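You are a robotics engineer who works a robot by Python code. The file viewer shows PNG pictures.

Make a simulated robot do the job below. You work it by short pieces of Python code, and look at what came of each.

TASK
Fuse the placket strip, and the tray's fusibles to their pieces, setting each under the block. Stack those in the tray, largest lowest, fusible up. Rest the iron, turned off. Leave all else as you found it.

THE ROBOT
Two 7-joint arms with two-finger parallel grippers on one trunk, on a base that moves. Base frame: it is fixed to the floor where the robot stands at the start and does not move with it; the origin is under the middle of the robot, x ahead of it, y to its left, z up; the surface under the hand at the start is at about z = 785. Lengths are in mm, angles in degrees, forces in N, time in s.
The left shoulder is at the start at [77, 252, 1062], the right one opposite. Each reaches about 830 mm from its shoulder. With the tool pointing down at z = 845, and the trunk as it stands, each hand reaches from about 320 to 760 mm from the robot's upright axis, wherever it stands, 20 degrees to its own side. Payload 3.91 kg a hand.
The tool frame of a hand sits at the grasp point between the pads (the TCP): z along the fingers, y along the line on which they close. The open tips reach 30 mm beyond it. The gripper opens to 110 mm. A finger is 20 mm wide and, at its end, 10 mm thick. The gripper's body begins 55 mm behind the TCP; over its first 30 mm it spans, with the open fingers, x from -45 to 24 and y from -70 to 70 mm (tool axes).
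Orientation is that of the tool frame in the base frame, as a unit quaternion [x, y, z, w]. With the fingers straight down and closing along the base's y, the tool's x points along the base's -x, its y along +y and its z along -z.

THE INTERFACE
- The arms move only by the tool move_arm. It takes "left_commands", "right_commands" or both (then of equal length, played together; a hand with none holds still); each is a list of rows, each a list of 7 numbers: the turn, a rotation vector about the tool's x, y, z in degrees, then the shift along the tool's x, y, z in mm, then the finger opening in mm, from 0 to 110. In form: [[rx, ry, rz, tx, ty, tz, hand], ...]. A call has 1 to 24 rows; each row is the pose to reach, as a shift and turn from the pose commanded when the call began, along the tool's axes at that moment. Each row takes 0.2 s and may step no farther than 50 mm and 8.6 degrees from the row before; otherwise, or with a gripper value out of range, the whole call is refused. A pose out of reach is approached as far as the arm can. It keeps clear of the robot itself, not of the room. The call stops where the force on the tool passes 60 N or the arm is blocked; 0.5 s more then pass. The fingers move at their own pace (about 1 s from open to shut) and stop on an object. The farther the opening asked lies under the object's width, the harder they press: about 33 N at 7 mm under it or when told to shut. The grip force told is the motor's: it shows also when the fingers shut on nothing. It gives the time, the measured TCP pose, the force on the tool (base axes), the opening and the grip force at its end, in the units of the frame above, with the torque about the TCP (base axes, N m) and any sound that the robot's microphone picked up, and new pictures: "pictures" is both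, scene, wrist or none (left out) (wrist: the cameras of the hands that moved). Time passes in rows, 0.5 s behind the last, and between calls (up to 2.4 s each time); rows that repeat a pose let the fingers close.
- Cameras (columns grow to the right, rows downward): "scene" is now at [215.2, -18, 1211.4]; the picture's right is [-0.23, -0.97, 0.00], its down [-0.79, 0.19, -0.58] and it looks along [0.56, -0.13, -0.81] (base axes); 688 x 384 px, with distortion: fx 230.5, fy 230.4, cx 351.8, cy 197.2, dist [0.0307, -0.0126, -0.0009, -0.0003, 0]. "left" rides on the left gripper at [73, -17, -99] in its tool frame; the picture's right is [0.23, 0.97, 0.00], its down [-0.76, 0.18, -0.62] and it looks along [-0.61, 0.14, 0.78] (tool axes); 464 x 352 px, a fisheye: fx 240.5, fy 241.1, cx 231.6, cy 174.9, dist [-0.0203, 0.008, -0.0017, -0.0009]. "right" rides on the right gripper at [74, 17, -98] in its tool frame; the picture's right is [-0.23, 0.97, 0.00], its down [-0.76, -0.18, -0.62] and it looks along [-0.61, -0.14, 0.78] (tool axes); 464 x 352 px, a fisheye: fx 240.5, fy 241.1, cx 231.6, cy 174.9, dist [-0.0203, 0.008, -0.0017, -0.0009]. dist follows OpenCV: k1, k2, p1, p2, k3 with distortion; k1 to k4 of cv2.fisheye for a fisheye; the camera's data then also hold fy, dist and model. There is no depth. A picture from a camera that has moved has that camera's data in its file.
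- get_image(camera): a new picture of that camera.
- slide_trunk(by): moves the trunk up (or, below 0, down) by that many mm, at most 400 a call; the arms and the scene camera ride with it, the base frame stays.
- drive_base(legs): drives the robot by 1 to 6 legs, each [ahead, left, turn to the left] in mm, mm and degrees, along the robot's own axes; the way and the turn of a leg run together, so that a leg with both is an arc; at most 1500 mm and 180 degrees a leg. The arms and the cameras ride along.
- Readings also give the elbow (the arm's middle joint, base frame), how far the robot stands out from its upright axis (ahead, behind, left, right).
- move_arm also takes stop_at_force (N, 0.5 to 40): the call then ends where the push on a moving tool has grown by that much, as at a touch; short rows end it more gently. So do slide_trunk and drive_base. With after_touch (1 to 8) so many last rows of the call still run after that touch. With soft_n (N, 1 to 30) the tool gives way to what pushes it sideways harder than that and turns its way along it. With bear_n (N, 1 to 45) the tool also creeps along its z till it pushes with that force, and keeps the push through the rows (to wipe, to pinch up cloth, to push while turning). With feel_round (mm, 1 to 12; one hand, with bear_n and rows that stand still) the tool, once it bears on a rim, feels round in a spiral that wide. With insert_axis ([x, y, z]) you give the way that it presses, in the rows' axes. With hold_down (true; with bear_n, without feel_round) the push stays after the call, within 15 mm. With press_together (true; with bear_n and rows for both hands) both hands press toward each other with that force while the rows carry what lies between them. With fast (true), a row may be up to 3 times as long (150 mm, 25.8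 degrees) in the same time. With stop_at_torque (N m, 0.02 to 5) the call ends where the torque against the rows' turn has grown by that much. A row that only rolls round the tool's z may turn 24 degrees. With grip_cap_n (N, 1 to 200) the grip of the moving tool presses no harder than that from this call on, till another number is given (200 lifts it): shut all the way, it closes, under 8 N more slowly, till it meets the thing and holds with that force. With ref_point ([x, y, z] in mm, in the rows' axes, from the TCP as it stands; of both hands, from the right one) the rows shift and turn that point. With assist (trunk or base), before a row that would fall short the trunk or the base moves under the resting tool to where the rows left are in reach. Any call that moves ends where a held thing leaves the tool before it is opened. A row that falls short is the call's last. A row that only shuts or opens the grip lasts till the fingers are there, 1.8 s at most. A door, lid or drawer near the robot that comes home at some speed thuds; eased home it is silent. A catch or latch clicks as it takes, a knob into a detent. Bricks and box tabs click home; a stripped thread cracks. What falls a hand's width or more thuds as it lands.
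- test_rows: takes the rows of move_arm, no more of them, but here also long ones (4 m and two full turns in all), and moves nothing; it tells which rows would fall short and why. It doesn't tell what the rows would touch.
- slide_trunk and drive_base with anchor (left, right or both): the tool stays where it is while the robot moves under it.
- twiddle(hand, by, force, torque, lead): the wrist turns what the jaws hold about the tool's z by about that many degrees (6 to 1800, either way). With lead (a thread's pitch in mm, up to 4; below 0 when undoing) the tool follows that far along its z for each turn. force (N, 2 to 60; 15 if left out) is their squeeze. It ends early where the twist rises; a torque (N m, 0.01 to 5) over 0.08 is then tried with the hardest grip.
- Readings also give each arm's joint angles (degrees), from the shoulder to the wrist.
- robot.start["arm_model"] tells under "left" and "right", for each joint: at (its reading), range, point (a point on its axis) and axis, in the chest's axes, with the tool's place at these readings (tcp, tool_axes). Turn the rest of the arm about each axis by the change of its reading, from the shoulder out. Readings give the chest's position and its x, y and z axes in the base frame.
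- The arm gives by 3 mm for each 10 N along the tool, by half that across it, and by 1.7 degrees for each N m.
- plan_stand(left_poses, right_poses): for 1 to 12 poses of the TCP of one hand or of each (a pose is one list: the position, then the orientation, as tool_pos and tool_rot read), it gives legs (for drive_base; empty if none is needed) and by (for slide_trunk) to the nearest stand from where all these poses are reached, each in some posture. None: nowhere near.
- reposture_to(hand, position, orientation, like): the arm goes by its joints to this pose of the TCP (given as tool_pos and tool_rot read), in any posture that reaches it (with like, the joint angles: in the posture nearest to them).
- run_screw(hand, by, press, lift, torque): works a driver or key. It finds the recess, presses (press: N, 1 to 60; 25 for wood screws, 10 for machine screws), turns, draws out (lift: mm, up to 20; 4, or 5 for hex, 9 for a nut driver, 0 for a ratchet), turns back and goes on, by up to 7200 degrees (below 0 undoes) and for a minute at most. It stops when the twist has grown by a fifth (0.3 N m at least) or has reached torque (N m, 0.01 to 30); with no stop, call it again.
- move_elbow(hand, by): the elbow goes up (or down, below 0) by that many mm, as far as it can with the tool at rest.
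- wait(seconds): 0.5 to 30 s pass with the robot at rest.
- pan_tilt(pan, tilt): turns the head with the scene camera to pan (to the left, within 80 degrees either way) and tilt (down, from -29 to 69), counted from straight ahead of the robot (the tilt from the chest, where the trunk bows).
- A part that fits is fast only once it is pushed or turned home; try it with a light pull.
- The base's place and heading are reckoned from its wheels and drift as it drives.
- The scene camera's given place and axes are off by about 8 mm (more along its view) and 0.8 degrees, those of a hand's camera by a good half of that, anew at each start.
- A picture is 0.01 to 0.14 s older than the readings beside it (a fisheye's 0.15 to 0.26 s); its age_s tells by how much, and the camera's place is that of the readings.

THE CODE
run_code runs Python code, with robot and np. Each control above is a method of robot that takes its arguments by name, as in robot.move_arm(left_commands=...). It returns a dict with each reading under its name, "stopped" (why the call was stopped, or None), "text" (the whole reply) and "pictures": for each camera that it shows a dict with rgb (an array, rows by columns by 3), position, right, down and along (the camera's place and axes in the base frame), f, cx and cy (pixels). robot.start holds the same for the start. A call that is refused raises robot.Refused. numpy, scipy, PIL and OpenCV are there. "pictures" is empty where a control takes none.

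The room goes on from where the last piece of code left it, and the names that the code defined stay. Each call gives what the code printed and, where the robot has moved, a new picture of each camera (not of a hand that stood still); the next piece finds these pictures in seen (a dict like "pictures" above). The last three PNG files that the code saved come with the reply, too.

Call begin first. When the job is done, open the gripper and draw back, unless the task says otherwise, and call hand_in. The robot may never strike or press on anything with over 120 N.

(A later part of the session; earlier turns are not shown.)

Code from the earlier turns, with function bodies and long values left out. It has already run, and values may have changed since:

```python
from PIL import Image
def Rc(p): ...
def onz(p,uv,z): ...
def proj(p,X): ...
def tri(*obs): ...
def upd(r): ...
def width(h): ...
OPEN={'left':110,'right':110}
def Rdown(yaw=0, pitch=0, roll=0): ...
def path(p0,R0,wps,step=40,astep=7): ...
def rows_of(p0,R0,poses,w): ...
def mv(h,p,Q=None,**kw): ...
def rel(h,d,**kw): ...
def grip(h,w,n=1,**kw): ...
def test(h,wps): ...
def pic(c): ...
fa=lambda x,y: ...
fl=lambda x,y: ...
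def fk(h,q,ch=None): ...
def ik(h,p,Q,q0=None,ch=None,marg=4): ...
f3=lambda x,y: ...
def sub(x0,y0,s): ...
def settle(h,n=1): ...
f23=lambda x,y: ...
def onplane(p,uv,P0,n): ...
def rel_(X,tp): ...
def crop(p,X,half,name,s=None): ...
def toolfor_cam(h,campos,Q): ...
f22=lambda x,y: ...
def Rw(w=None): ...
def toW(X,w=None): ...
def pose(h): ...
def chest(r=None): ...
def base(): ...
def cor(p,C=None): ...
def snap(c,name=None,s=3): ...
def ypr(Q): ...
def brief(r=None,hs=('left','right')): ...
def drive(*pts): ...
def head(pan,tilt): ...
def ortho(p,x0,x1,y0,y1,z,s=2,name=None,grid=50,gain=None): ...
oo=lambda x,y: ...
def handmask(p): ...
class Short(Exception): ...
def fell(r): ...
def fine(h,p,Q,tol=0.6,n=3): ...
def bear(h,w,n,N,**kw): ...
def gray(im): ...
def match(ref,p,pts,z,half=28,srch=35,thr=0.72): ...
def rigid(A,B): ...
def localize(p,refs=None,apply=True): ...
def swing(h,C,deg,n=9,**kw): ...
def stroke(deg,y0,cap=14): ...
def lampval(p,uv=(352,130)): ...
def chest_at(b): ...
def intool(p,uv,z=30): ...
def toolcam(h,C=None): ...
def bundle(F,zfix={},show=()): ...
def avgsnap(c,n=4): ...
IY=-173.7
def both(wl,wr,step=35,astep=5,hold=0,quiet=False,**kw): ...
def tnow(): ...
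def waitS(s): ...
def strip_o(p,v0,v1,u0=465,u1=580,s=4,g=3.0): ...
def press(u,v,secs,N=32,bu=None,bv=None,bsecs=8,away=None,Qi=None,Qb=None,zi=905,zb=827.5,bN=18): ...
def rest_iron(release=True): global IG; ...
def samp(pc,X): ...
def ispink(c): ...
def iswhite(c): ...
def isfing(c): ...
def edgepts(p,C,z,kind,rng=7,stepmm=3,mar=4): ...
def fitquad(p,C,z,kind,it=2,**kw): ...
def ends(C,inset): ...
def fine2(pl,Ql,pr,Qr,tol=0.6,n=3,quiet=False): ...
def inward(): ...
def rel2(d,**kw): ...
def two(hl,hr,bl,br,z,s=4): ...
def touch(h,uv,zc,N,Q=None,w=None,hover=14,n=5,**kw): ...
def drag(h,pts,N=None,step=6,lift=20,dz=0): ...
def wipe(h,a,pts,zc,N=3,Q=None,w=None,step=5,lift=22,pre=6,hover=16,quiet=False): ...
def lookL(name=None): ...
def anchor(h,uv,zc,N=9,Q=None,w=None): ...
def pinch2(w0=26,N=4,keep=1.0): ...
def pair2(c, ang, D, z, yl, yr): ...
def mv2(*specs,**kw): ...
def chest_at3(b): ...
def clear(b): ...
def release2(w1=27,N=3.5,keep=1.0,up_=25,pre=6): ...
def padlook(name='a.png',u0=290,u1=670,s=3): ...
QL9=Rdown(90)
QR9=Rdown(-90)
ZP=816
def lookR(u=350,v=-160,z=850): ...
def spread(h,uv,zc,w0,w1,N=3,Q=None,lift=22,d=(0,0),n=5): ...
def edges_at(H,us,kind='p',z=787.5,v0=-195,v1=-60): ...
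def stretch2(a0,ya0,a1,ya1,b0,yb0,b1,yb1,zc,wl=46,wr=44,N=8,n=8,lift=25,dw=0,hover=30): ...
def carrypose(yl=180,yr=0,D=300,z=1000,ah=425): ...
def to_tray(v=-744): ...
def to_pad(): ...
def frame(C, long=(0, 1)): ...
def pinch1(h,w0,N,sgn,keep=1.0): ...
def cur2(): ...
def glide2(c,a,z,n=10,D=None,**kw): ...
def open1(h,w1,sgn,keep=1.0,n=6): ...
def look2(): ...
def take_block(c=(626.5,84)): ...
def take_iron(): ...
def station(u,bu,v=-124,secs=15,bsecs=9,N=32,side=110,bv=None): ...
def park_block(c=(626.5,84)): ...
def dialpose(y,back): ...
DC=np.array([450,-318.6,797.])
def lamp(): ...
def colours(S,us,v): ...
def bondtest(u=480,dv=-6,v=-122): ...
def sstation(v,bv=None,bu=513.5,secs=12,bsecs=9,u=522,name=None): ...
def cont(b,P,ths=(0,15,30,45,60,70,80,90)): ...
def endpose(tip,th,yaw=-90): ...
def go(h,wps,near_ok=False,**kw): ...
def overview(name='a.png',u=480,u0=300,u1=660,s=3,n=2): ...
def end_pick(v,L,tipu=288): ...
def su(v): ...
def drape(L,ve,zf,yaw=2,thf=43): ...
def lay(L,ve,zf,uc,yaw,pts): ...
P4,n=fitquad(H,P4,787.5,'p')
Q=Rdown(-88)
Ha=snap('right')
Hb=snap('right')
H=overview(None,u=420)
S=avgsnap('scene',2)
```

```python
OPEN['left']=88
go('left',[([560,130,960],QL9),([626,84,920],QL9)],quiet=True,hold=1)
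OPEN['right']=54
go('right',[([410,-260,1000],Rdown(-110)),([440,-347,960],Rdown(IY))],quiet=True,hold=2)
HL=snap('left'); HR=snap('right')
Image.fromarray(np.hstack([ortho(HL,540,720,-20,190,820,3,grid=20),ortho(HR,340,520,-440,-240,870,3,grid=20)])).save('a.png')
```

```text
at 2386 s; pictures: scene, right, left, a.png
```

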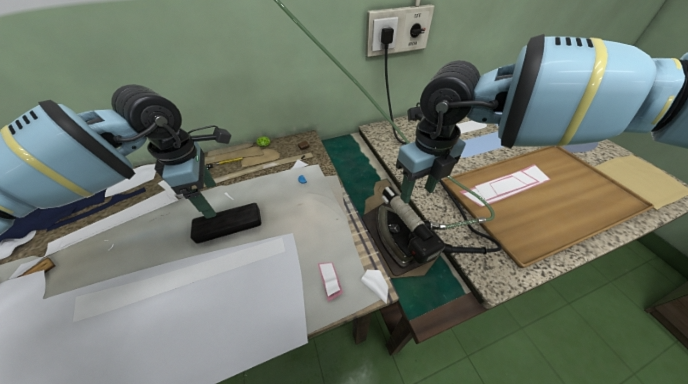

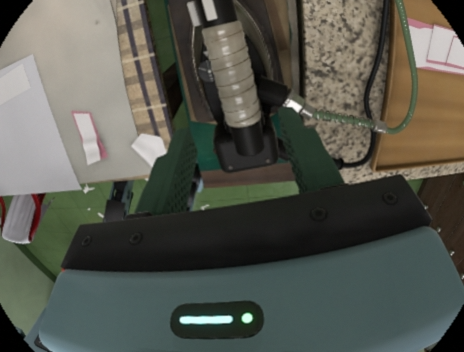

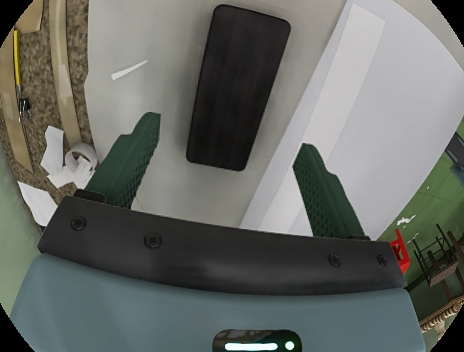

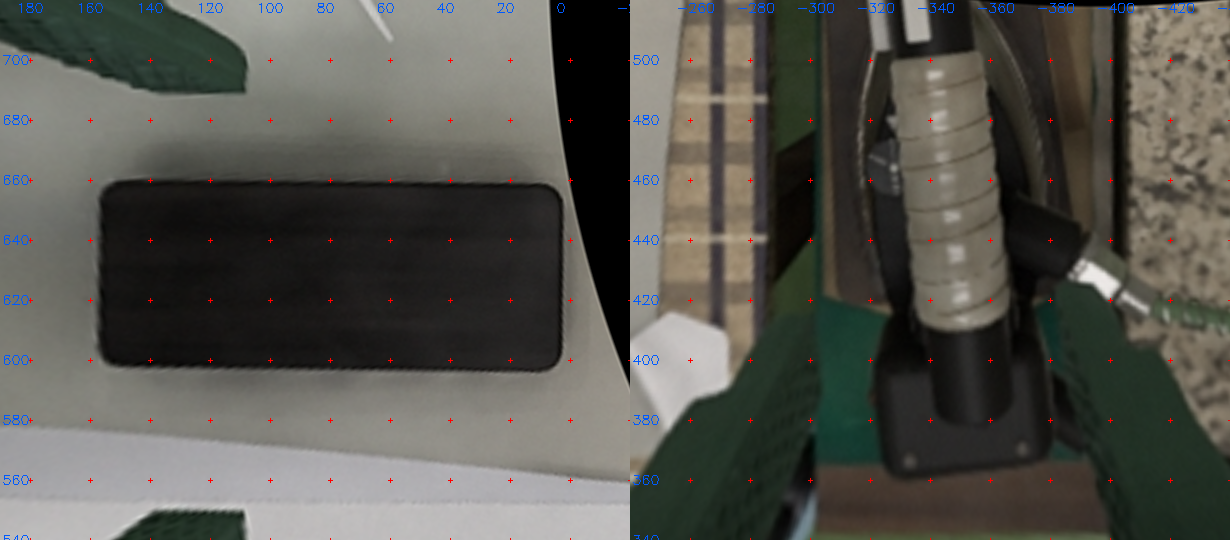

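```python
take_block((627.5,81))
take_iron()
print(width('right'),pose('right')[0])
station(392,388,v=-122.5,secs=12)
S=avgsnap('scene',2)
ortho(S,290,490,-200,-50,787.5,4,'b.png',grid=20);
```

```text
t 2389.1 stop: - | base [ -0.3 -19.7 -20.9] trunk 102.0
  left [626.1  80.2 821.2] ypr [89.8  0.1 -0.1] F [ 0.2 -0.3 -0.1] T [0.03, 0.03, -0.02] w 65.7 g 33.0 J [88, 47, -72, 85, -108, 86, -34]
t 2392.9 stop: - | base [ -0.3 -19.7 -20.9] trunk 102.0
  left [399.7 107.9 880.5] ypr [180.    0.1   0.1] F [-0.1  0.8 -2.9] T [-0.03, 0.0, 0.0] w 65.7 g 32.3 J [76, 66, -65, 139, -108, 94, 91]
t 2396.1 stop: - | base [ -0.3 -19.7 -20.9] trunk 102.0
  right [ 441.  -346.6  853.3] ypr [-173.7    0.     0.3] F [-0.  -0.7 -0.6] T [0.03, 0.03, 0.0] w 53.9 g 0.0 J [117, 28, -111, 90, -89, 70, 34]
t 2397.3 stop: - | base [ -0.4 -19.7 -20.9] trunk 102.0
  right [ 440.8 -347.4  852.5] ypr [-173.7    0.     0.5] F [-0.3 -1.8  0.3] T [-0.04, -0.04, -0.03] w 31.4 g 33.4 J [117, 28, -111, 90, -89, 70, 35]
t 2400.0 stop: - | base [ -0.3 -19.7 -20.9] trunk 102.0
  right [ 441.  -344.6  976.6] ypr [-173.3   -0.1   -0.2] F [  0.8   0.4 -21. ] T [0.03, -0.08, 0.26] w 31.4 g 32.6 J [129, 30, -106, 94, -79, 80, 33]
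31.4 [ 441.  -344.6  976.6]
t 2408.4 stop: - | base [ -0.3 -19.7 -20.9] trunk 102.0
  right [ 395.2 -125.8  903.4] ypr [-179.8   -0.1    0.3] F [ 3.4 -2.   6.6] T [-0.33, 0.16, 0.48] w 31.5 g 33.4 J [124, 4, -108, 99, -85, 72, 72]
t 2422.6 stop: - | base [ -0.3 -19.7 -20.9] trunk 97.0
  left [ 391.4 -125.7  823.1] ypr [-179.9   -0.2    0. ] F [ 1.2  1.7 12.7] T [0.19, 0.07, -0.04] w 65.7 g 33.0 J [83, 21, -80, 108, -119, 97, 103]
iron 12.0 s, change-over 2.5 s, block 9.0 s
at 2431 s; pictures: scene, right, left, b.png
```

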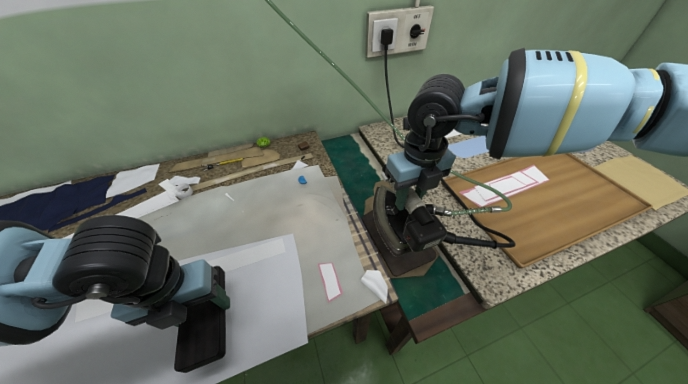

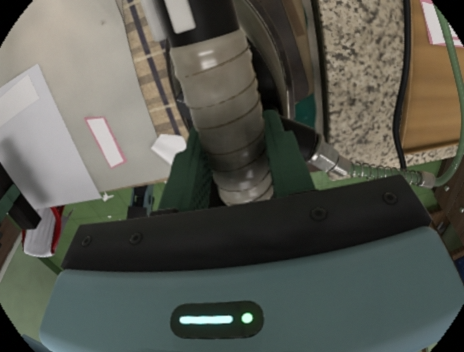

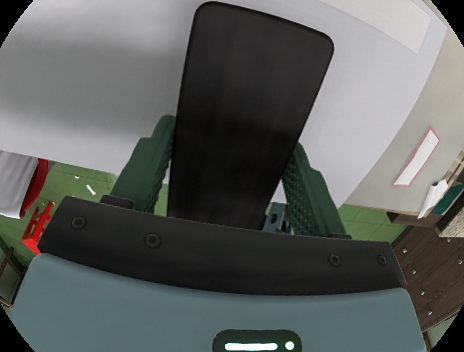

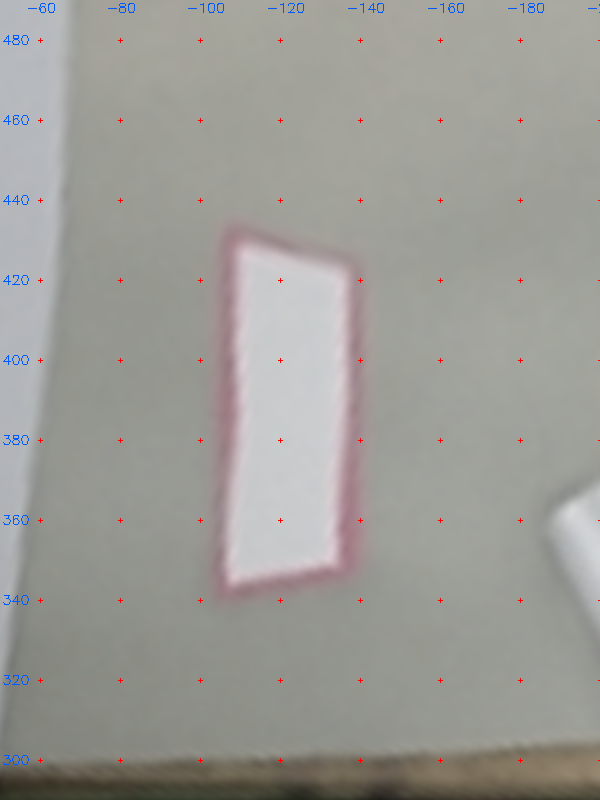

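```python
rest_iron()
park_block()
go('left',[([452,180,1000],Rdown(70))],quiet=True); grip('left',40,1)
go('right',[([420,-300,1000],Rdown(-130)),([410,-180,960],QR9)],quiet=True)
OPEN['right']=0
wipe('right',(400,-122.5),[(385,-122.5)],ZP+.7,2.2,QR9,w=0,step=2,lift=25)
OPEN['right']=40
H=overview('b.png',u=400,u0=270,u1=470,s=4)
```

```text
t 2433.9 stop: - | base [ -0.3 -19.7 -20.9] trunk 97.0
  right [ 436.8 -346.9  865.9] ypr [-173.5   -0.2    0.2] F [  1.    1.  -21.1] T [-0.07, 0.04, 0.2] w 31.4 g 32.9 J [116, 29, -110, 92, -90, 71, 35]
t 2435.6 stop: stopped in row 1 (right hand): the force on the tool changed by as much as was asked; the commanded pose now l | base [ -0.4 -19.7 -20.9] trunk 95.0
  right [ 439.8 -345.1  856. ] ypr [-173.2    0.2   -0.4] F [ -1.    0.5 -19.2] T [-0.06, 0.03, 0.17] w 31.4 g 32.9 J [115, 28, -109, 90, -90, 71, 33]
t 2436.8 stop: - | base [ -0.3 -19.7 -20.9] trunk 95.0
  right [ 439.9 -345.   855.9] ypr [-173.2    0.2   -0.4] F [ -1.7   1.1 -11.4] T [-0.07, 0.09, 0.19] w 31.4 g 32.6 J [115, 28, -109, 90, -90, 71, 33]
t 2439.3 stop: - | base [ -0.3 -19.7 -20.9] trunk 95.0
  right [ 440.3 -345.3  855.5] ypr [-173.3    0.2   -0.5] F [ 0.1  0.3 -1.7] T [0.0, 0.03, -0.02] w 56.4 g 0.0 J [114, 28, -109, 89, -90, 71, 33]
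t 2445.6 stop: stopped in row 1 (left hand): the force on the tool changed by as much as was asked; the commanded pose now li | base [ -0.3 -19.7 -20.9] trunk 95.0
  left [628.6  84.4 823.8] ypr [89.8 -0.1  0.1] F [ 0.7  0.5 -2.8] T [0.03, -0.0, -0.02] w 65.7 g 33.0 J [88, 47, -74, 84, -107, 84, -34]
t 2447.1 stop: - | base [ -0.3 -19.7 -20.9] trunk 95.0
  left [629.3  82.3 821.5] ypr [89.8 -0.1  0.1] F [-0.1  0.  -0. ] T [-0.03, 0.0, 0.03] w 87.3 g 0.1 J [88, 47, -74, 83, -108, 84, -34]
t 2450.2 stop: - | base [ -0.3 -19.7 -20.9] trunk 95.0
  left [ 451.8  178.7 1001.7] ypr [70.5  0.3 -0.1] F [0.1 0.1 0.3] T [0.01, -0.02, 0.03] w 40.1 g 0.1 J [95, 79, -61, 133, -87, 99, -35]
t 2459.1 stop: - | base [ -0.3 -19.7 -20.9] trunk 90.0
  right [ 385.1 -123.5  815.6] ypr [-90.   -0.    0.2] F [1.9 0.7 2.3] T [0.02, -0.03, 0.01] w 0.0 g 25.6 J [106, 4, -108, 95, -101, 72, -18]
at 2461 s; pictures: scene, right, left, b.png
```

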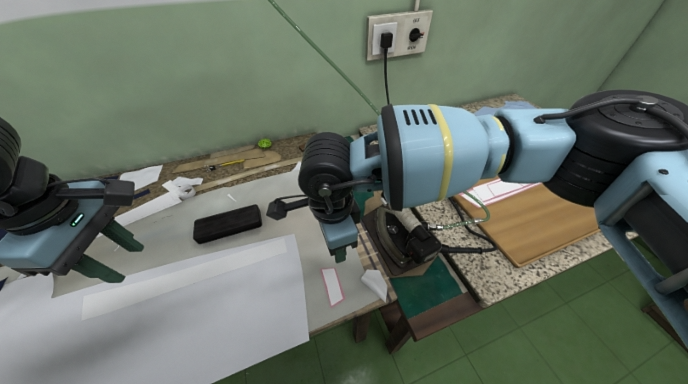

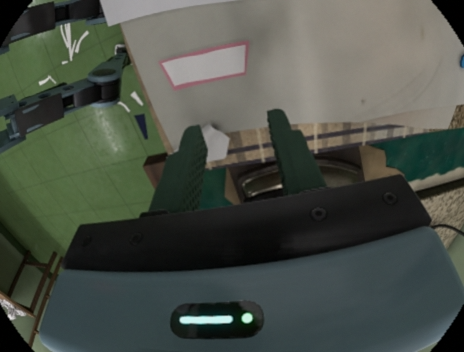

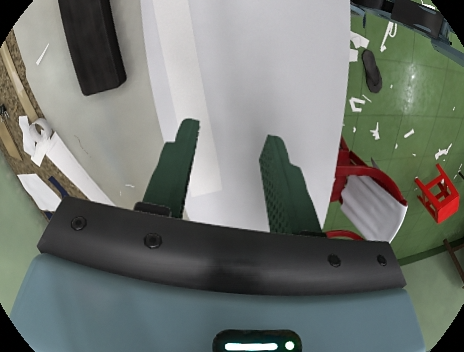

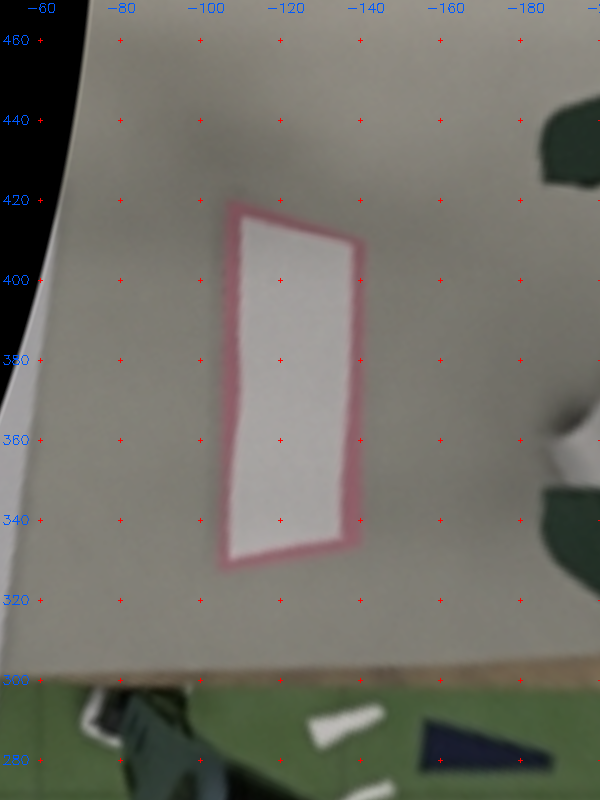

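```python
wipe('right',(392,-123.5),[(331.5,-123.5,Rdown(-89))],ZP+.7,3,QR9,w=0,step=4.5,lift=25)
OPEN['right']=40
H=overview('b.png',u=370,u0=230,u1=430,s=4)
```

```text
t 2467.7 stop: - | base [ -0.3 -19.7 -20.9] trunk 90.0
  right [ 332.7 -123.3  816.2] ypr [-89.1  -0.1   0.4] F [2.2 0.3 2.5] T [0.05, -0.03, -0.01] w 0.2 g 26.0 J [106, 7, -110, 106, -105, 73, -9]
at 2471 s; pictures: scene, right, b.png
```

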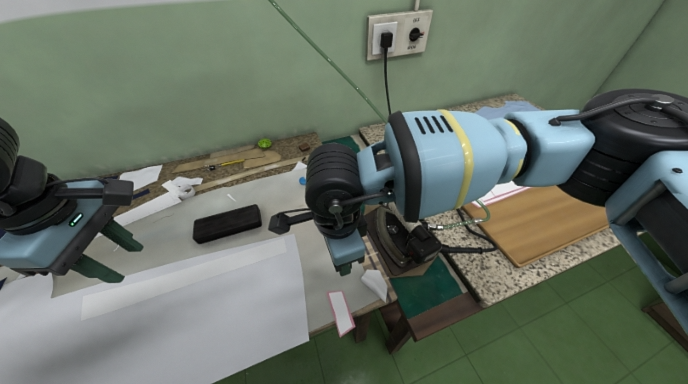

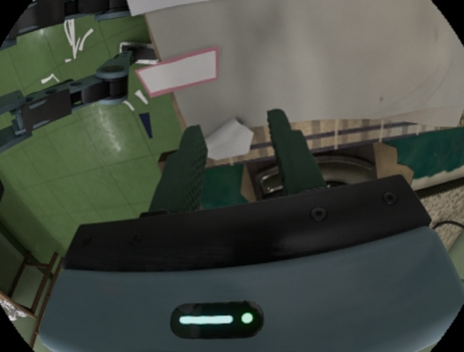

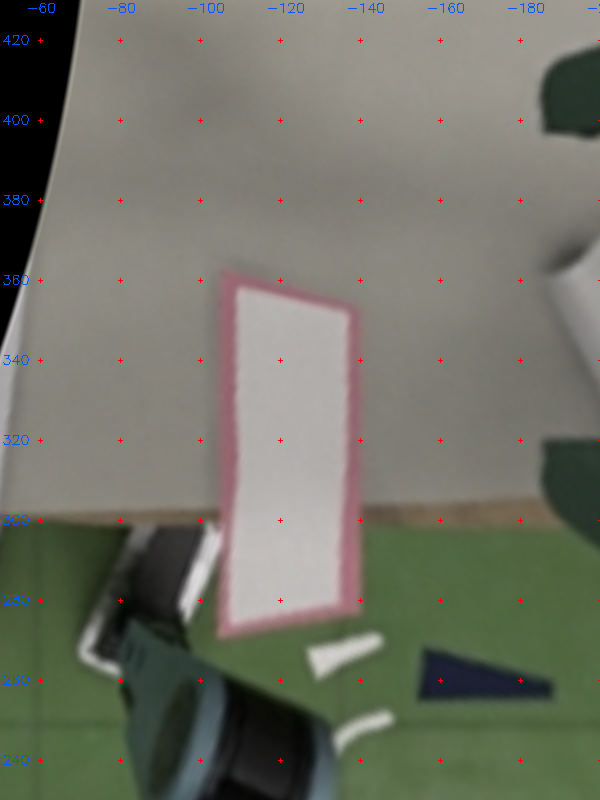

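```python
end_pick(-123,68,tipu=292)
S=snap('scene'); H=snap('right')
```

```text
t 2476.5 stop: - | base [-305.7 -135.6    0.4] trunk 90.0
  left [ 38.9 211.9 999.5] ypr [111.1  -0.    0. ] F [-0.8  0.2 -0.7] T [-0.01, -0.01, 0.02] w 40.1 g 0.0 J [93, 79, -61, 134, -87, 98, -15]
  right [ 169.8 -245.4 1000.1] ypr [-68.4   0.3   0.2] F [-0.2  0.4  0.2] T [0.03, -0.01, 0.0] w 43.8 g 0.1 J [122, 31, -95, 104, -84, 87, -38]
localize: 59/70, rms 1.7, turn -0.34, shift [ 5.3 -2.7] at [ 567.3 -124.2]
[-300.4 -133.1    0. ]
t 2482.3 stop: - | base [-300.6 -133.4    0. ] trunk 90.0
  right [ 266.3 -123.8  807.7] ypr [-89.9  -0.1  59.9] F [ 0.8 -0.9  1.3] T [0.01, 0.03, 0.01] w 43.8 g 0.0 J [105, 1, -127, 87, -164, 74, 34]
t 2483.8 stop: - | base [-300.7 -133.4    0. ] trunk 90.0
  right [ 265.6 -122.   807.5] ypr [-90.3  -0.1  59.9] F [-0.1  0.2 -0.1] T [0.02, -0.0, -0.01] w 1.9 g 33.2 J [105, 1, -127, 87, -163, 74, 34]
t 2493.6 stop: - | base [-300.6 -133.3    0. ] trunk 90.0
  right [ 119.5 -241.3 1028.1] ypr [-0.3 -0.3 22. ] F [-0.8  0.   0.3] T [-0.01, 0.02, -0.04] w 1.8 g 33.0 J [127, 45, -98, 120, -74, 66, -108]
at 2494 s; pictures: scene, right, left, b.png
```

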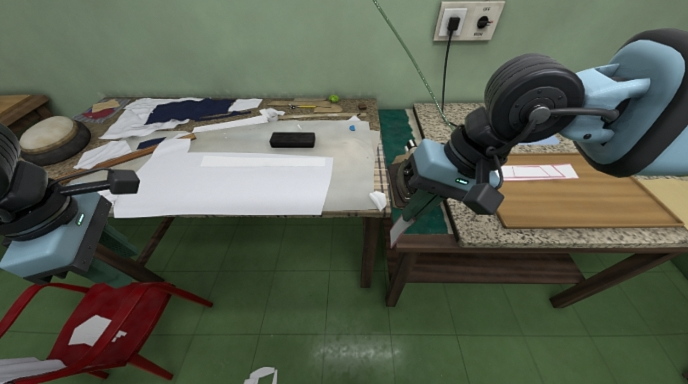

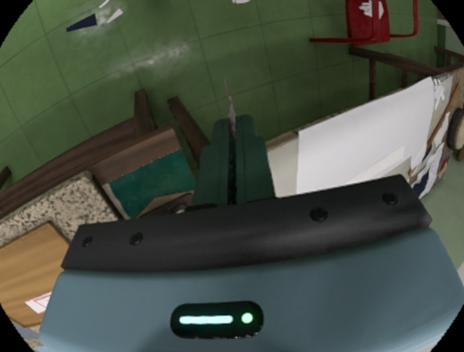

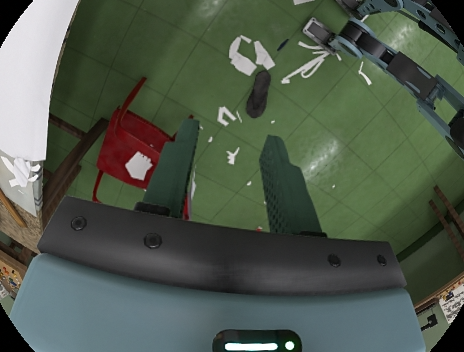

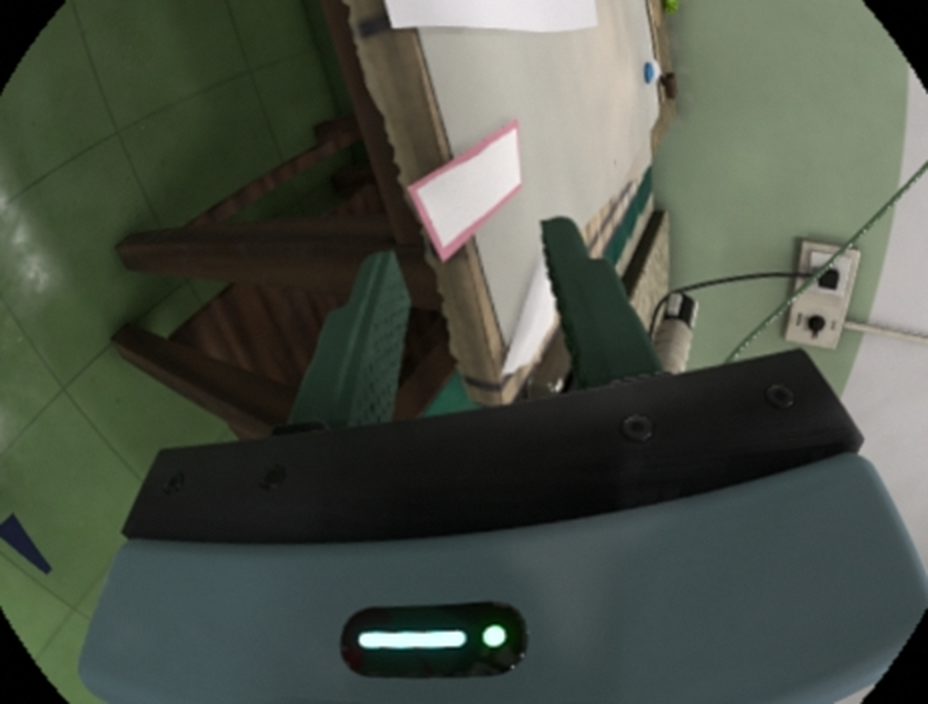

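```python
mv('left',[60,210,1000],QL9,quiet=True)
drive((-300,-680,0),(-112,-680,0)); S=avgsnap('scene',2); localize(S); print(base())
S0_=avgsnap('scene',2)
lay(66,-710,768,488.3,1.8,[(90,.5,30),(60,.5,30),(48,.69,37),(33,.84,42),(19,.93,43)])
H=avgsnap('right',2); S=avgsnap('scene',2)
Image.fromarray(np.vstack([ortho(h,440,540,-860,-630,767,4,grid=20) for h in (S0_,H,S)])).save('b.png')
```

```text
t 2501.5 stop: - | base [-108.2 -683.9    0.6] trunk 91.0
  left [ 247.7 -340.3 1000.2] ypr [90.9 -0.1  0.1] F [ 0.6 -0.2 -0.2] T [-0.01, -0.01, -0.01] w 40.1 g 0.1 J [93, 77, -61, 132, -88, 99, -36]
  right [ 311.9 -789.4 1028.6] ypr [ 0.  -0.4 21.9] F [ 0.3 -0.3  0.2] T [0.01, -0.03, -0.05] w 1.8 g 33.5 J [127, 45, -98, 120, -74, 66, -107]
localize: 65/85, rms 1.7, turn -0.64, shift [ 3.2 -2.8] at [ 573.5 -415.8]
[-107.9 -679.1   -0. ]
every row is in reach
t 2507.8 stop: - | base [-107.6 -679.1   -0. ] trunk 91.0
  right [ 489.1 -791.9  808.7] ypr [ 1.4 -0.6 43.2] F [-0.   0.5  0.2] T [-0.01, 0.02, 0.01] w 1.9 g 33.6 J [91, 27, -87, 59, -60, 57, -168]
at 2508 s; pictures: scene, right, left, b.png
```

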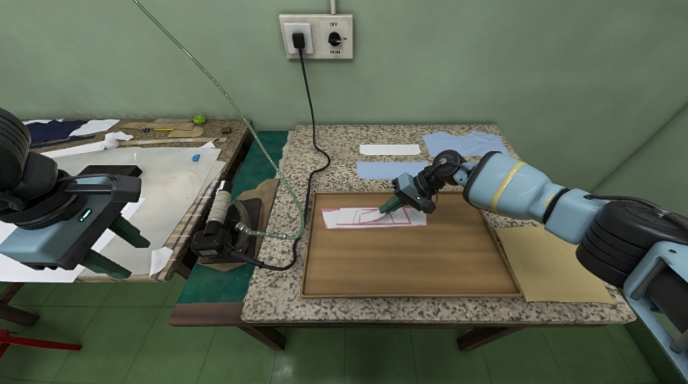

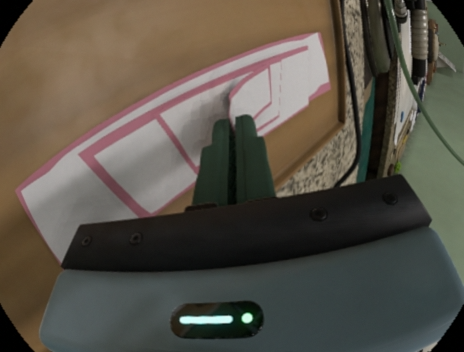

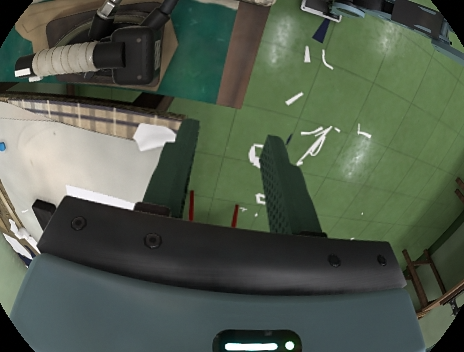

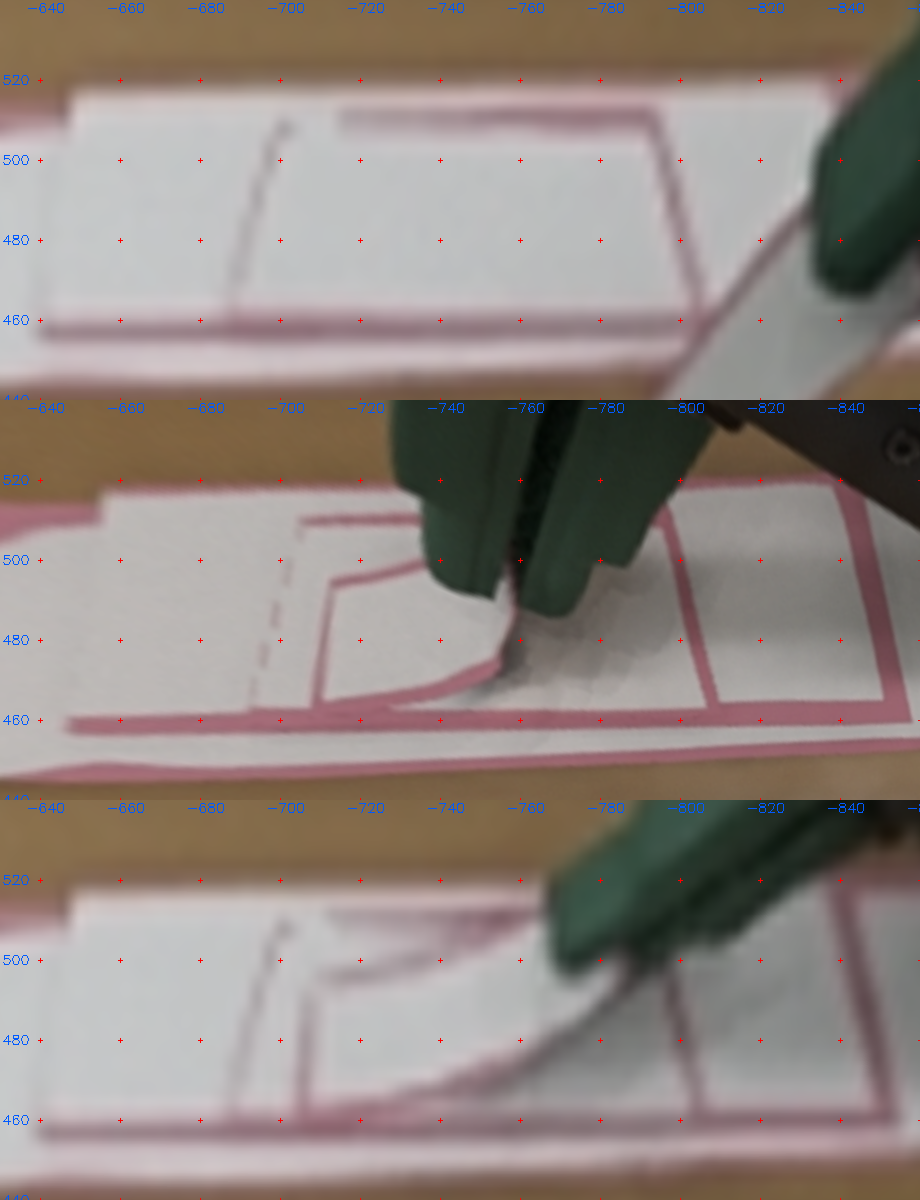

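```python
go('right',[endpose((488,-771.5,793),42,1.5),endpose((486.5,-771.5,793),42,-6.5),endpose((486,-772,786),43,-6.5)],step=3,astep=1.5,hold=2)
H=avgsnap('right',2); S=avgsnap('scene',2)
Image.fromarray(np.vstack([ortho(h,440,540,-860,-630,767,4,grid=20) for h in (H,S)])).save('b.png')
```

```text
t 2510.7 stop: - | base [-107.6 -679.1   -0. ] trunk 91.0
  right [ 485.  -790.6  807.8] ypr [-6.9 -0.4 42.8] F [ 0.1 -0.2 -0. ] T [-0.02, 0.01, -0.03] w 1.8 g 33.1 J [92, 31, -89, 68, -64, 47, -156]
at 2511 s; pictures: scene, right, b.png
```

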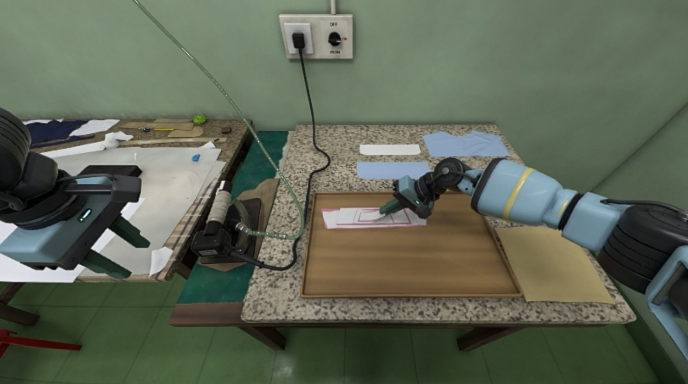

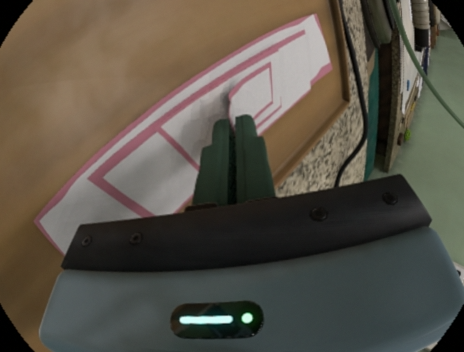

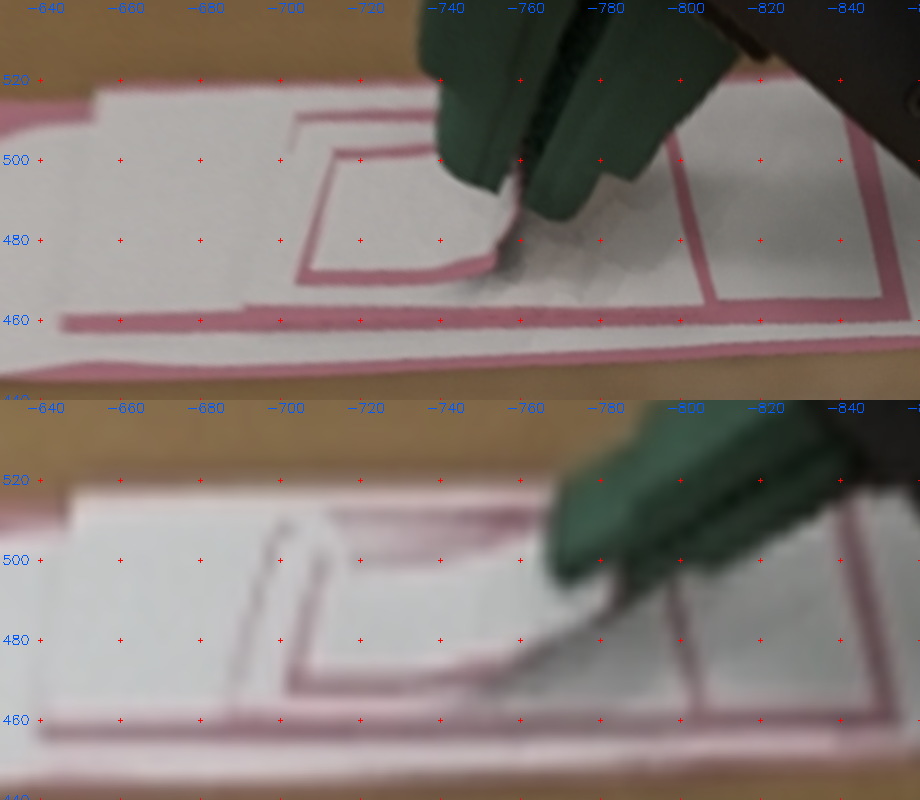

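```python
grip('right',12,2)
go('right',[endpose((485,-781,795),41,-6.5),endpose((483,-798,822),36,-6.5),endpose((470,-800,900),10,0)],step=10,astep=4,quiet=True)
OPEN['right']=40
go('right',[([535,-752,930],Rdown(0))],hold=2,quiet=True)
H=avgsnap('right',3)
go('right',[([400,-880,1000],Rdown(0)),([295,-900,1060],Rdown(0))],hold=2,quiet=True)
S=avgsnap('scene',3)
Image.fromarray(np.vstack([ortho(h,420,560,-930,-570,765,3.4,grid=20) for h in (H,S)])).save('b.png')
```

```text
t 2511.5 stop: - | base [-107.6 -679.1   -0. ] trunk 91.0
  right [ 484.8 -790.6  807.8] ypr [-6.2  0.5 42.8] F [0.  0.3 0. ] T [0.01, -0.02, 0.0] w 11.6 g 0.0 J [91, 32, -89, 69, -64, 47, -156]
at 2519 s; pictures: scene, right, b.png
```

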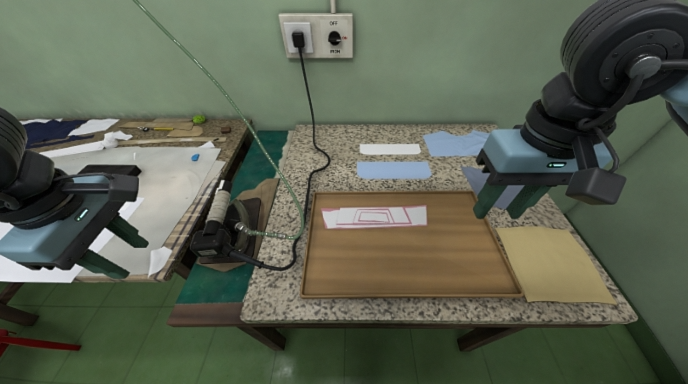

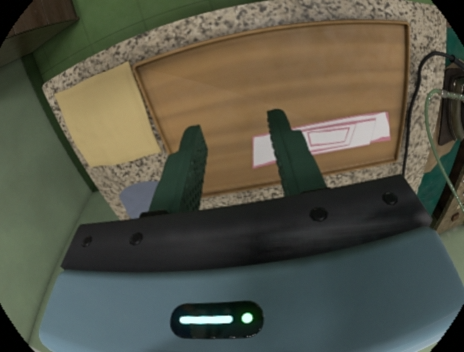

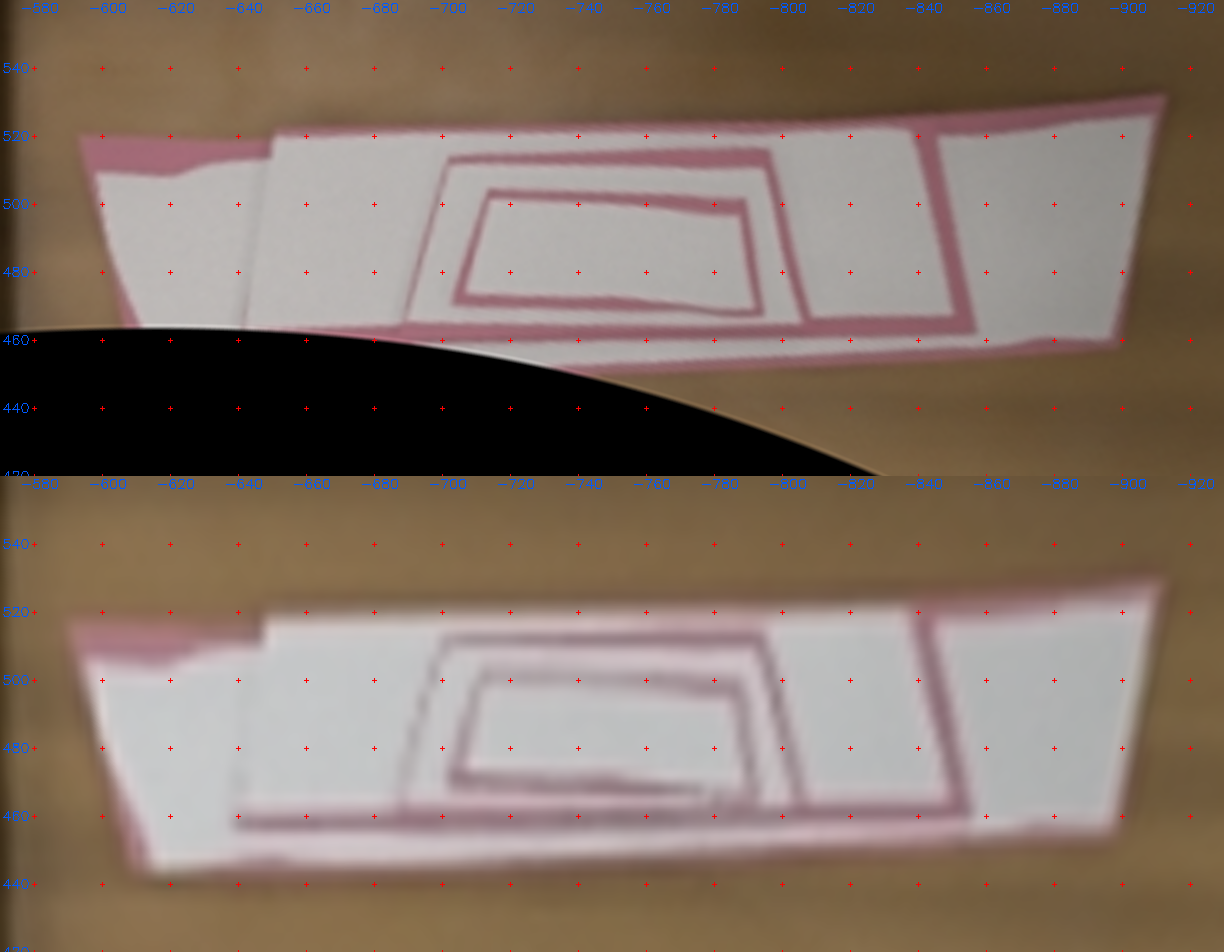

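```python
print(DC)
drive((-105,-450,0)); S=snap('scene'); localize(S); print(base())
go('right',[([390,-640,1030],Rdown(0))],quiet=True)
OPEN['left']=38
go('left',[([380,-170,960],Rdown(105,-15)),dialpose(113,120),dialpose(113,90)],hold=2,quiet=True)
D1=avgsnap('left',3)
go('left',[dialpose(80,75)],hold=2,quiet=True)
D=avgsnap('left',3)
Image.fromarray(np.hstack([ortho(d,420,490,-355,-285,798,9,grid=10,gain=(0,170)) for d in (D1,D)])).save('a.png')
print(lamp())
```

```text
[ 450.  -318.6  797. ]
t 2521.9 stop: - | base [-103.  -449.9   -0.1] trunk 94.0
  left [ 256.8 -109.9  999.9] ypr [90.1 -0.1 -0.1] F [ 0.   0.2 -0.6] T [-0.02, -0.01, 0.0] w 40.1 g 0.0 J [94, 77, -61, 132, -87, 100, -36]
  right [ 297.5 -671.4 1061.3] ypr [-0.1  0.1 -0.1] F [0.2 0.3 0.1] T [0.05, -0.02, -0.01] w 39.7 g 0.0 J [142, 52, -104, 123, -72, 88, -112]
localize: 71/88, rms 1.6, turn -0.18, shift [-0.  -6.2] at [ 578.9 -360.5]
[-103.3 -453.9   -0.3]
116
at 2527 s; pictures: scene, right, left, a.png
```

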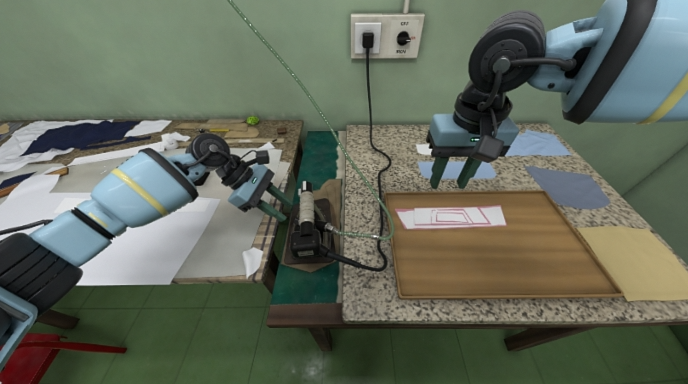

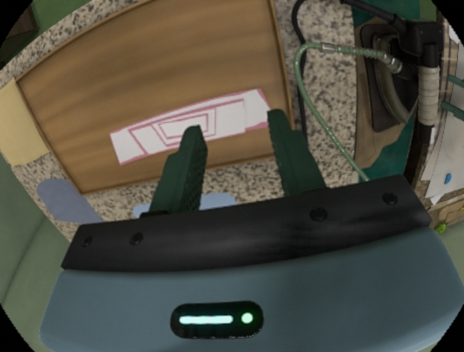

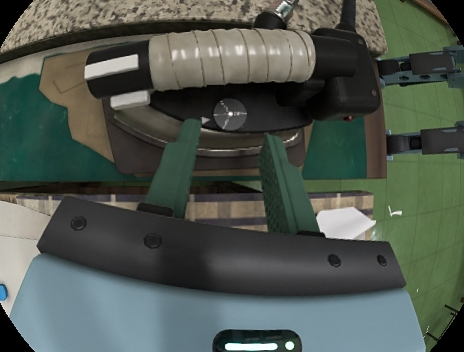

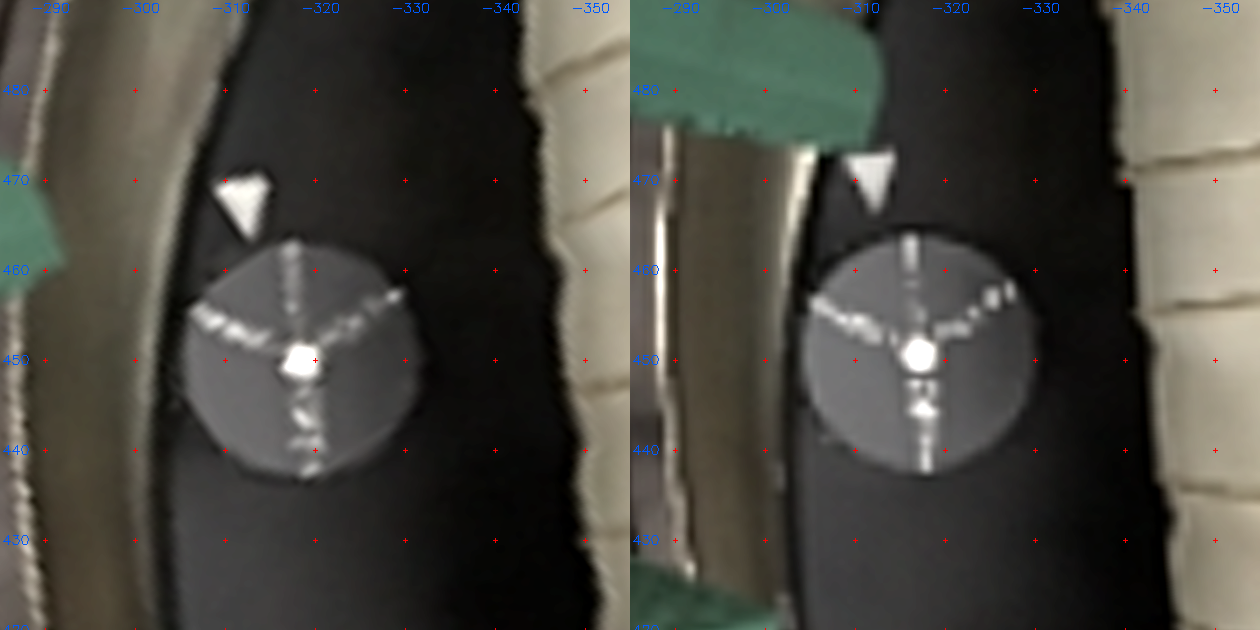

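```python
DC=np.array([450.3,-317.8,797.])
go('left',[dialpose(78,70),dialpose(78,45)],hold=1,quiet=True)
r=go('left',[dialpose(78,24)],hold=1,stop_at_force=8); assert not r['stopped']
stroke(34,78); stroke(34,78)
grip('left',38,2)
go('left',[dialpose(100,24),dialpose(80,24)],quiet=True,stop_at_force=8)
go('left',[dialpose(80,75)],hold=2,quiet=True)
D=avgsnap('left',3)
ortho(D,420,490,-355,-285,798,9,'a.png',grid=10,gain=(0,170)); print(lamp())
```

```text
t 2529.0 stop: - | base [-103.3 -453.6   -0.3] trunk 94.0
  left [ 452.5 -302.1  818.4] ypr [ 78.  -38.3   0. ] F [-0.8 -1.2  0. ] T [0.01, -0.0, 0.02] w 38.2 g 0.1 J [80, 32, -63, 70, -82, 74, -76]
t 2529.5 stop: - | base [-103.3 -453.6   -0.3] trunk 94.0
  left [ 452.5 -302.2  818.4] ypr [ 78.  -38.3   0. ] F [-0.4 -0.3  0.1] T [0.03, -0.0, 0.02] w 38.2 g 0.1 J [80, 32, -63, 70, -82, 74, -76]
t 2531.6 stop: - | base [-103.2 -453.6   -0.3] trunk 94.0
  left [ 453.  -302.9  814.7] ypr [ 78.2 -38.    0. ] F [-2.   0.4  3. ] T [-0.03, 0.05, -0.05] w 26.6 g 12.8 J [80, 32, -63, 70, -82, 74, -76]
t 2533.0 stop: - | base [-103.2 -453.6   -0.3] trunk 94.0
  left [ 445.6 -303.2  815.5] ypr [112.  -38.3  -0.4] F [-0.2  1.7  4.8] T [-0.03, 0.0, -0.01] w 26.6 g 13.1 J [74, 42, -66, 92, -101, 52, -30]
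t 2534.6 stop: - | base [-103.3 -453.6   -0.3] trunk 94.0
  left [ 445.6 -303.1  815.6] ypr [111.9 -38.3  -0.5] F [ 0.1 -0.1  0.4] T [0.0, 0.01, -0.03] w 37.8 g 0.1 J [74, 42, -66, 92, -101, 52, -30]
t 2536.2 stop: stopped in row 5 (left hand): the force on the tool changed by as much as was asked; the commanded pose now li | base [-103.3 -453.6   -0.3] trunk 94.0
  left [ 448.5 -304.3  815.8] ypr [ 97.2 -37.9  -0. ] F [-0.2 -0.8  0.4] T [-0.01, -0.06, 0.01] w 37.8 g 0.1 J [77, 39, -65, 84, -89, 60, -52]
t 2537.4 stop: - | base [-103.3 -453.6   -0.3] trunk 94.0
  left [ 448.4 -302.7  814.8] ypr [ 97.2 -37.9  -0. ] F [ 0.  -0.1  0.2] T [0.02, 0.03, -0.04] w 26.7 g 13.2 J [77, 39, -65, 83, -89, 60, -52]
t 2539.0 stop: - | base [-103.3 -453.6   -0.3] trunk 94.0
  left [ 442.8 -306.2  816. ] ypr [131.6 -37.9  -0. ] F [2.1 1.5 0.7] T [0.02, 0.07, 0.0] w 26.7 g 13.0 J [71, 43, -65, 101, -124, 51, 4]
t 2539.7 stop: - | base [-103.3 -453.6   -0.3] trunk 94.0
  left [ 440.3 -307.8  814.6] ypr [131.4 -38.    0. ] F [ 0.7  0.3 -0. ] T [-0.02, 0.02, 0.01] w 37.9 g 0.1 J [71, 43, -65, 101, -124, 51, 4]
148
at 2543 s; pictures: scene, a.png
```

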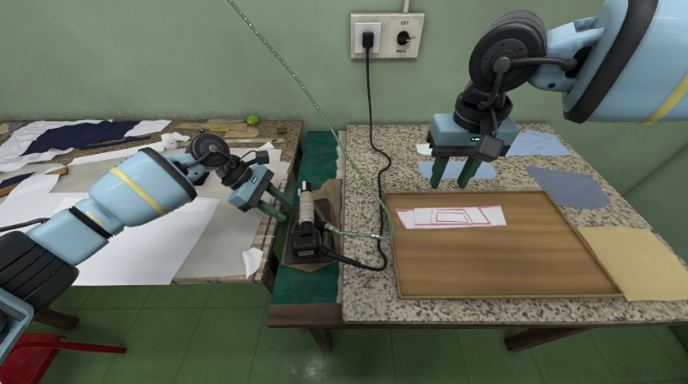

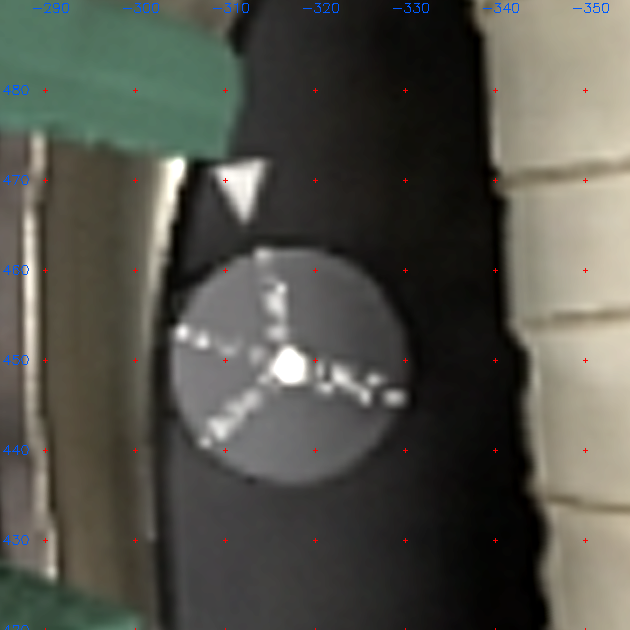

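```python
def stroke2(deg,y0=82,**kw):
    OPEN['left']=38
    cur=ypr(pose('left')[1])[0]
    go('left',[dialpose(cur,45),dialpose((cur+y0)/2,45),dialpose(y0,45)],quiet=True,hold=1)
    r=go('left',[dialpose(y0,24.5)],hold=1,stop_at_force=8,quiet=True); assert not r['stopped']
    grip('left',0,2,grip_cap_n=14); assert 22<width('left')<30
    swing('left',DC,deg,n=max(2,int(abs(deg)/5)),stop_at_force=12,**kw)
    grip('left',38,2)
def diallook():
    cur=ypr(pose('left')[1])[0]
    go('left',[dialpose(cur,50),dialpose(80,75)],hold=2,quiet=True)
    D=avgsnap('left',4); ortho(D,420,490,-355,-285,798,9,'a.png',grid=10,gain=(0,170)); print(lamp()); return D
DC=np.array([449.8,-317.6,797.5])
stroke2(40); stroke2(40)
D=diallook()
```

```text
t 2546.4 stop: - | base [-103.2 -453.6   -0.3] trunk 94.0
  left [ 452.1 -303.6  817.3] ypr [ 82.  -37.9  -0. ] F [ 1.2 -0.1  0. ] T [0.02, -0.0, 0.03] w 26.4 g 13.5 J [80, 34, -65, 74, -82, 70, -71]
t 2548.5 stop: - | base [-103.3 -453.6   -0.3] trunk 94.0
  left [ 443.  -306.2  816.9] ypr [121.7 -38.3  -0.4] F [ 4.1 -0.1  1.3] T [0.05, -0.21, 0.02] w 26.4 g 13.2 J [74, 44, -68, 98, -112, 49, -12]
t 2549.3 stop: - | base [-103.3 -453.6   -0.3] trunk 94.0
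  left [ 441.2 -305.1  817. ] ypr [121.8 -38.   -0. ] F [1.5 0.  0.4] T [-0.01, 0.0, 0.0] w 37.4 g 0.1 J [74, 44, -68, 98, -112, 49, -12]
t 2553.5 stop: - | base [-103.3 -453.6   -0.3] trunk 94.0
  left [ 450.7 -302.7  816. ] ypr [ 81.9 -37.8   0.1] F [-0.1 -0.4  0.2] T [0.03, 0.02, -0.02] w 26.4 g 12.7 J [81, 34, -66, 73, -81, 70, -72]
t 2555.5 stop: - | base [-103.2 -453.6   -0.3] trunk 94.0
  left [ 442.3 -304.5  815.9] ypr [122.  -38.   -0.1] F [ 0.9  1.  -0.1] T [-0.04, 0.04, 0.05] w 26.4 g 13.3 J [76, 44, -70, 98, -111, 48, -11]
t 2556.3 stop: - | base [-103.3 -453.6   -0.3] trunk 94.0
  left [ 442.4 -305.   817.2] ypr [122.  -37.9  -0.1] F [ 0.  -0.  -0.1] T [-0.02, 0.0, -0.02] w 37.7 g 0.0 J [76, 44, -70, 98, -111, 48, -11]
105
at 2558 s; pictures: scene, a.png
```

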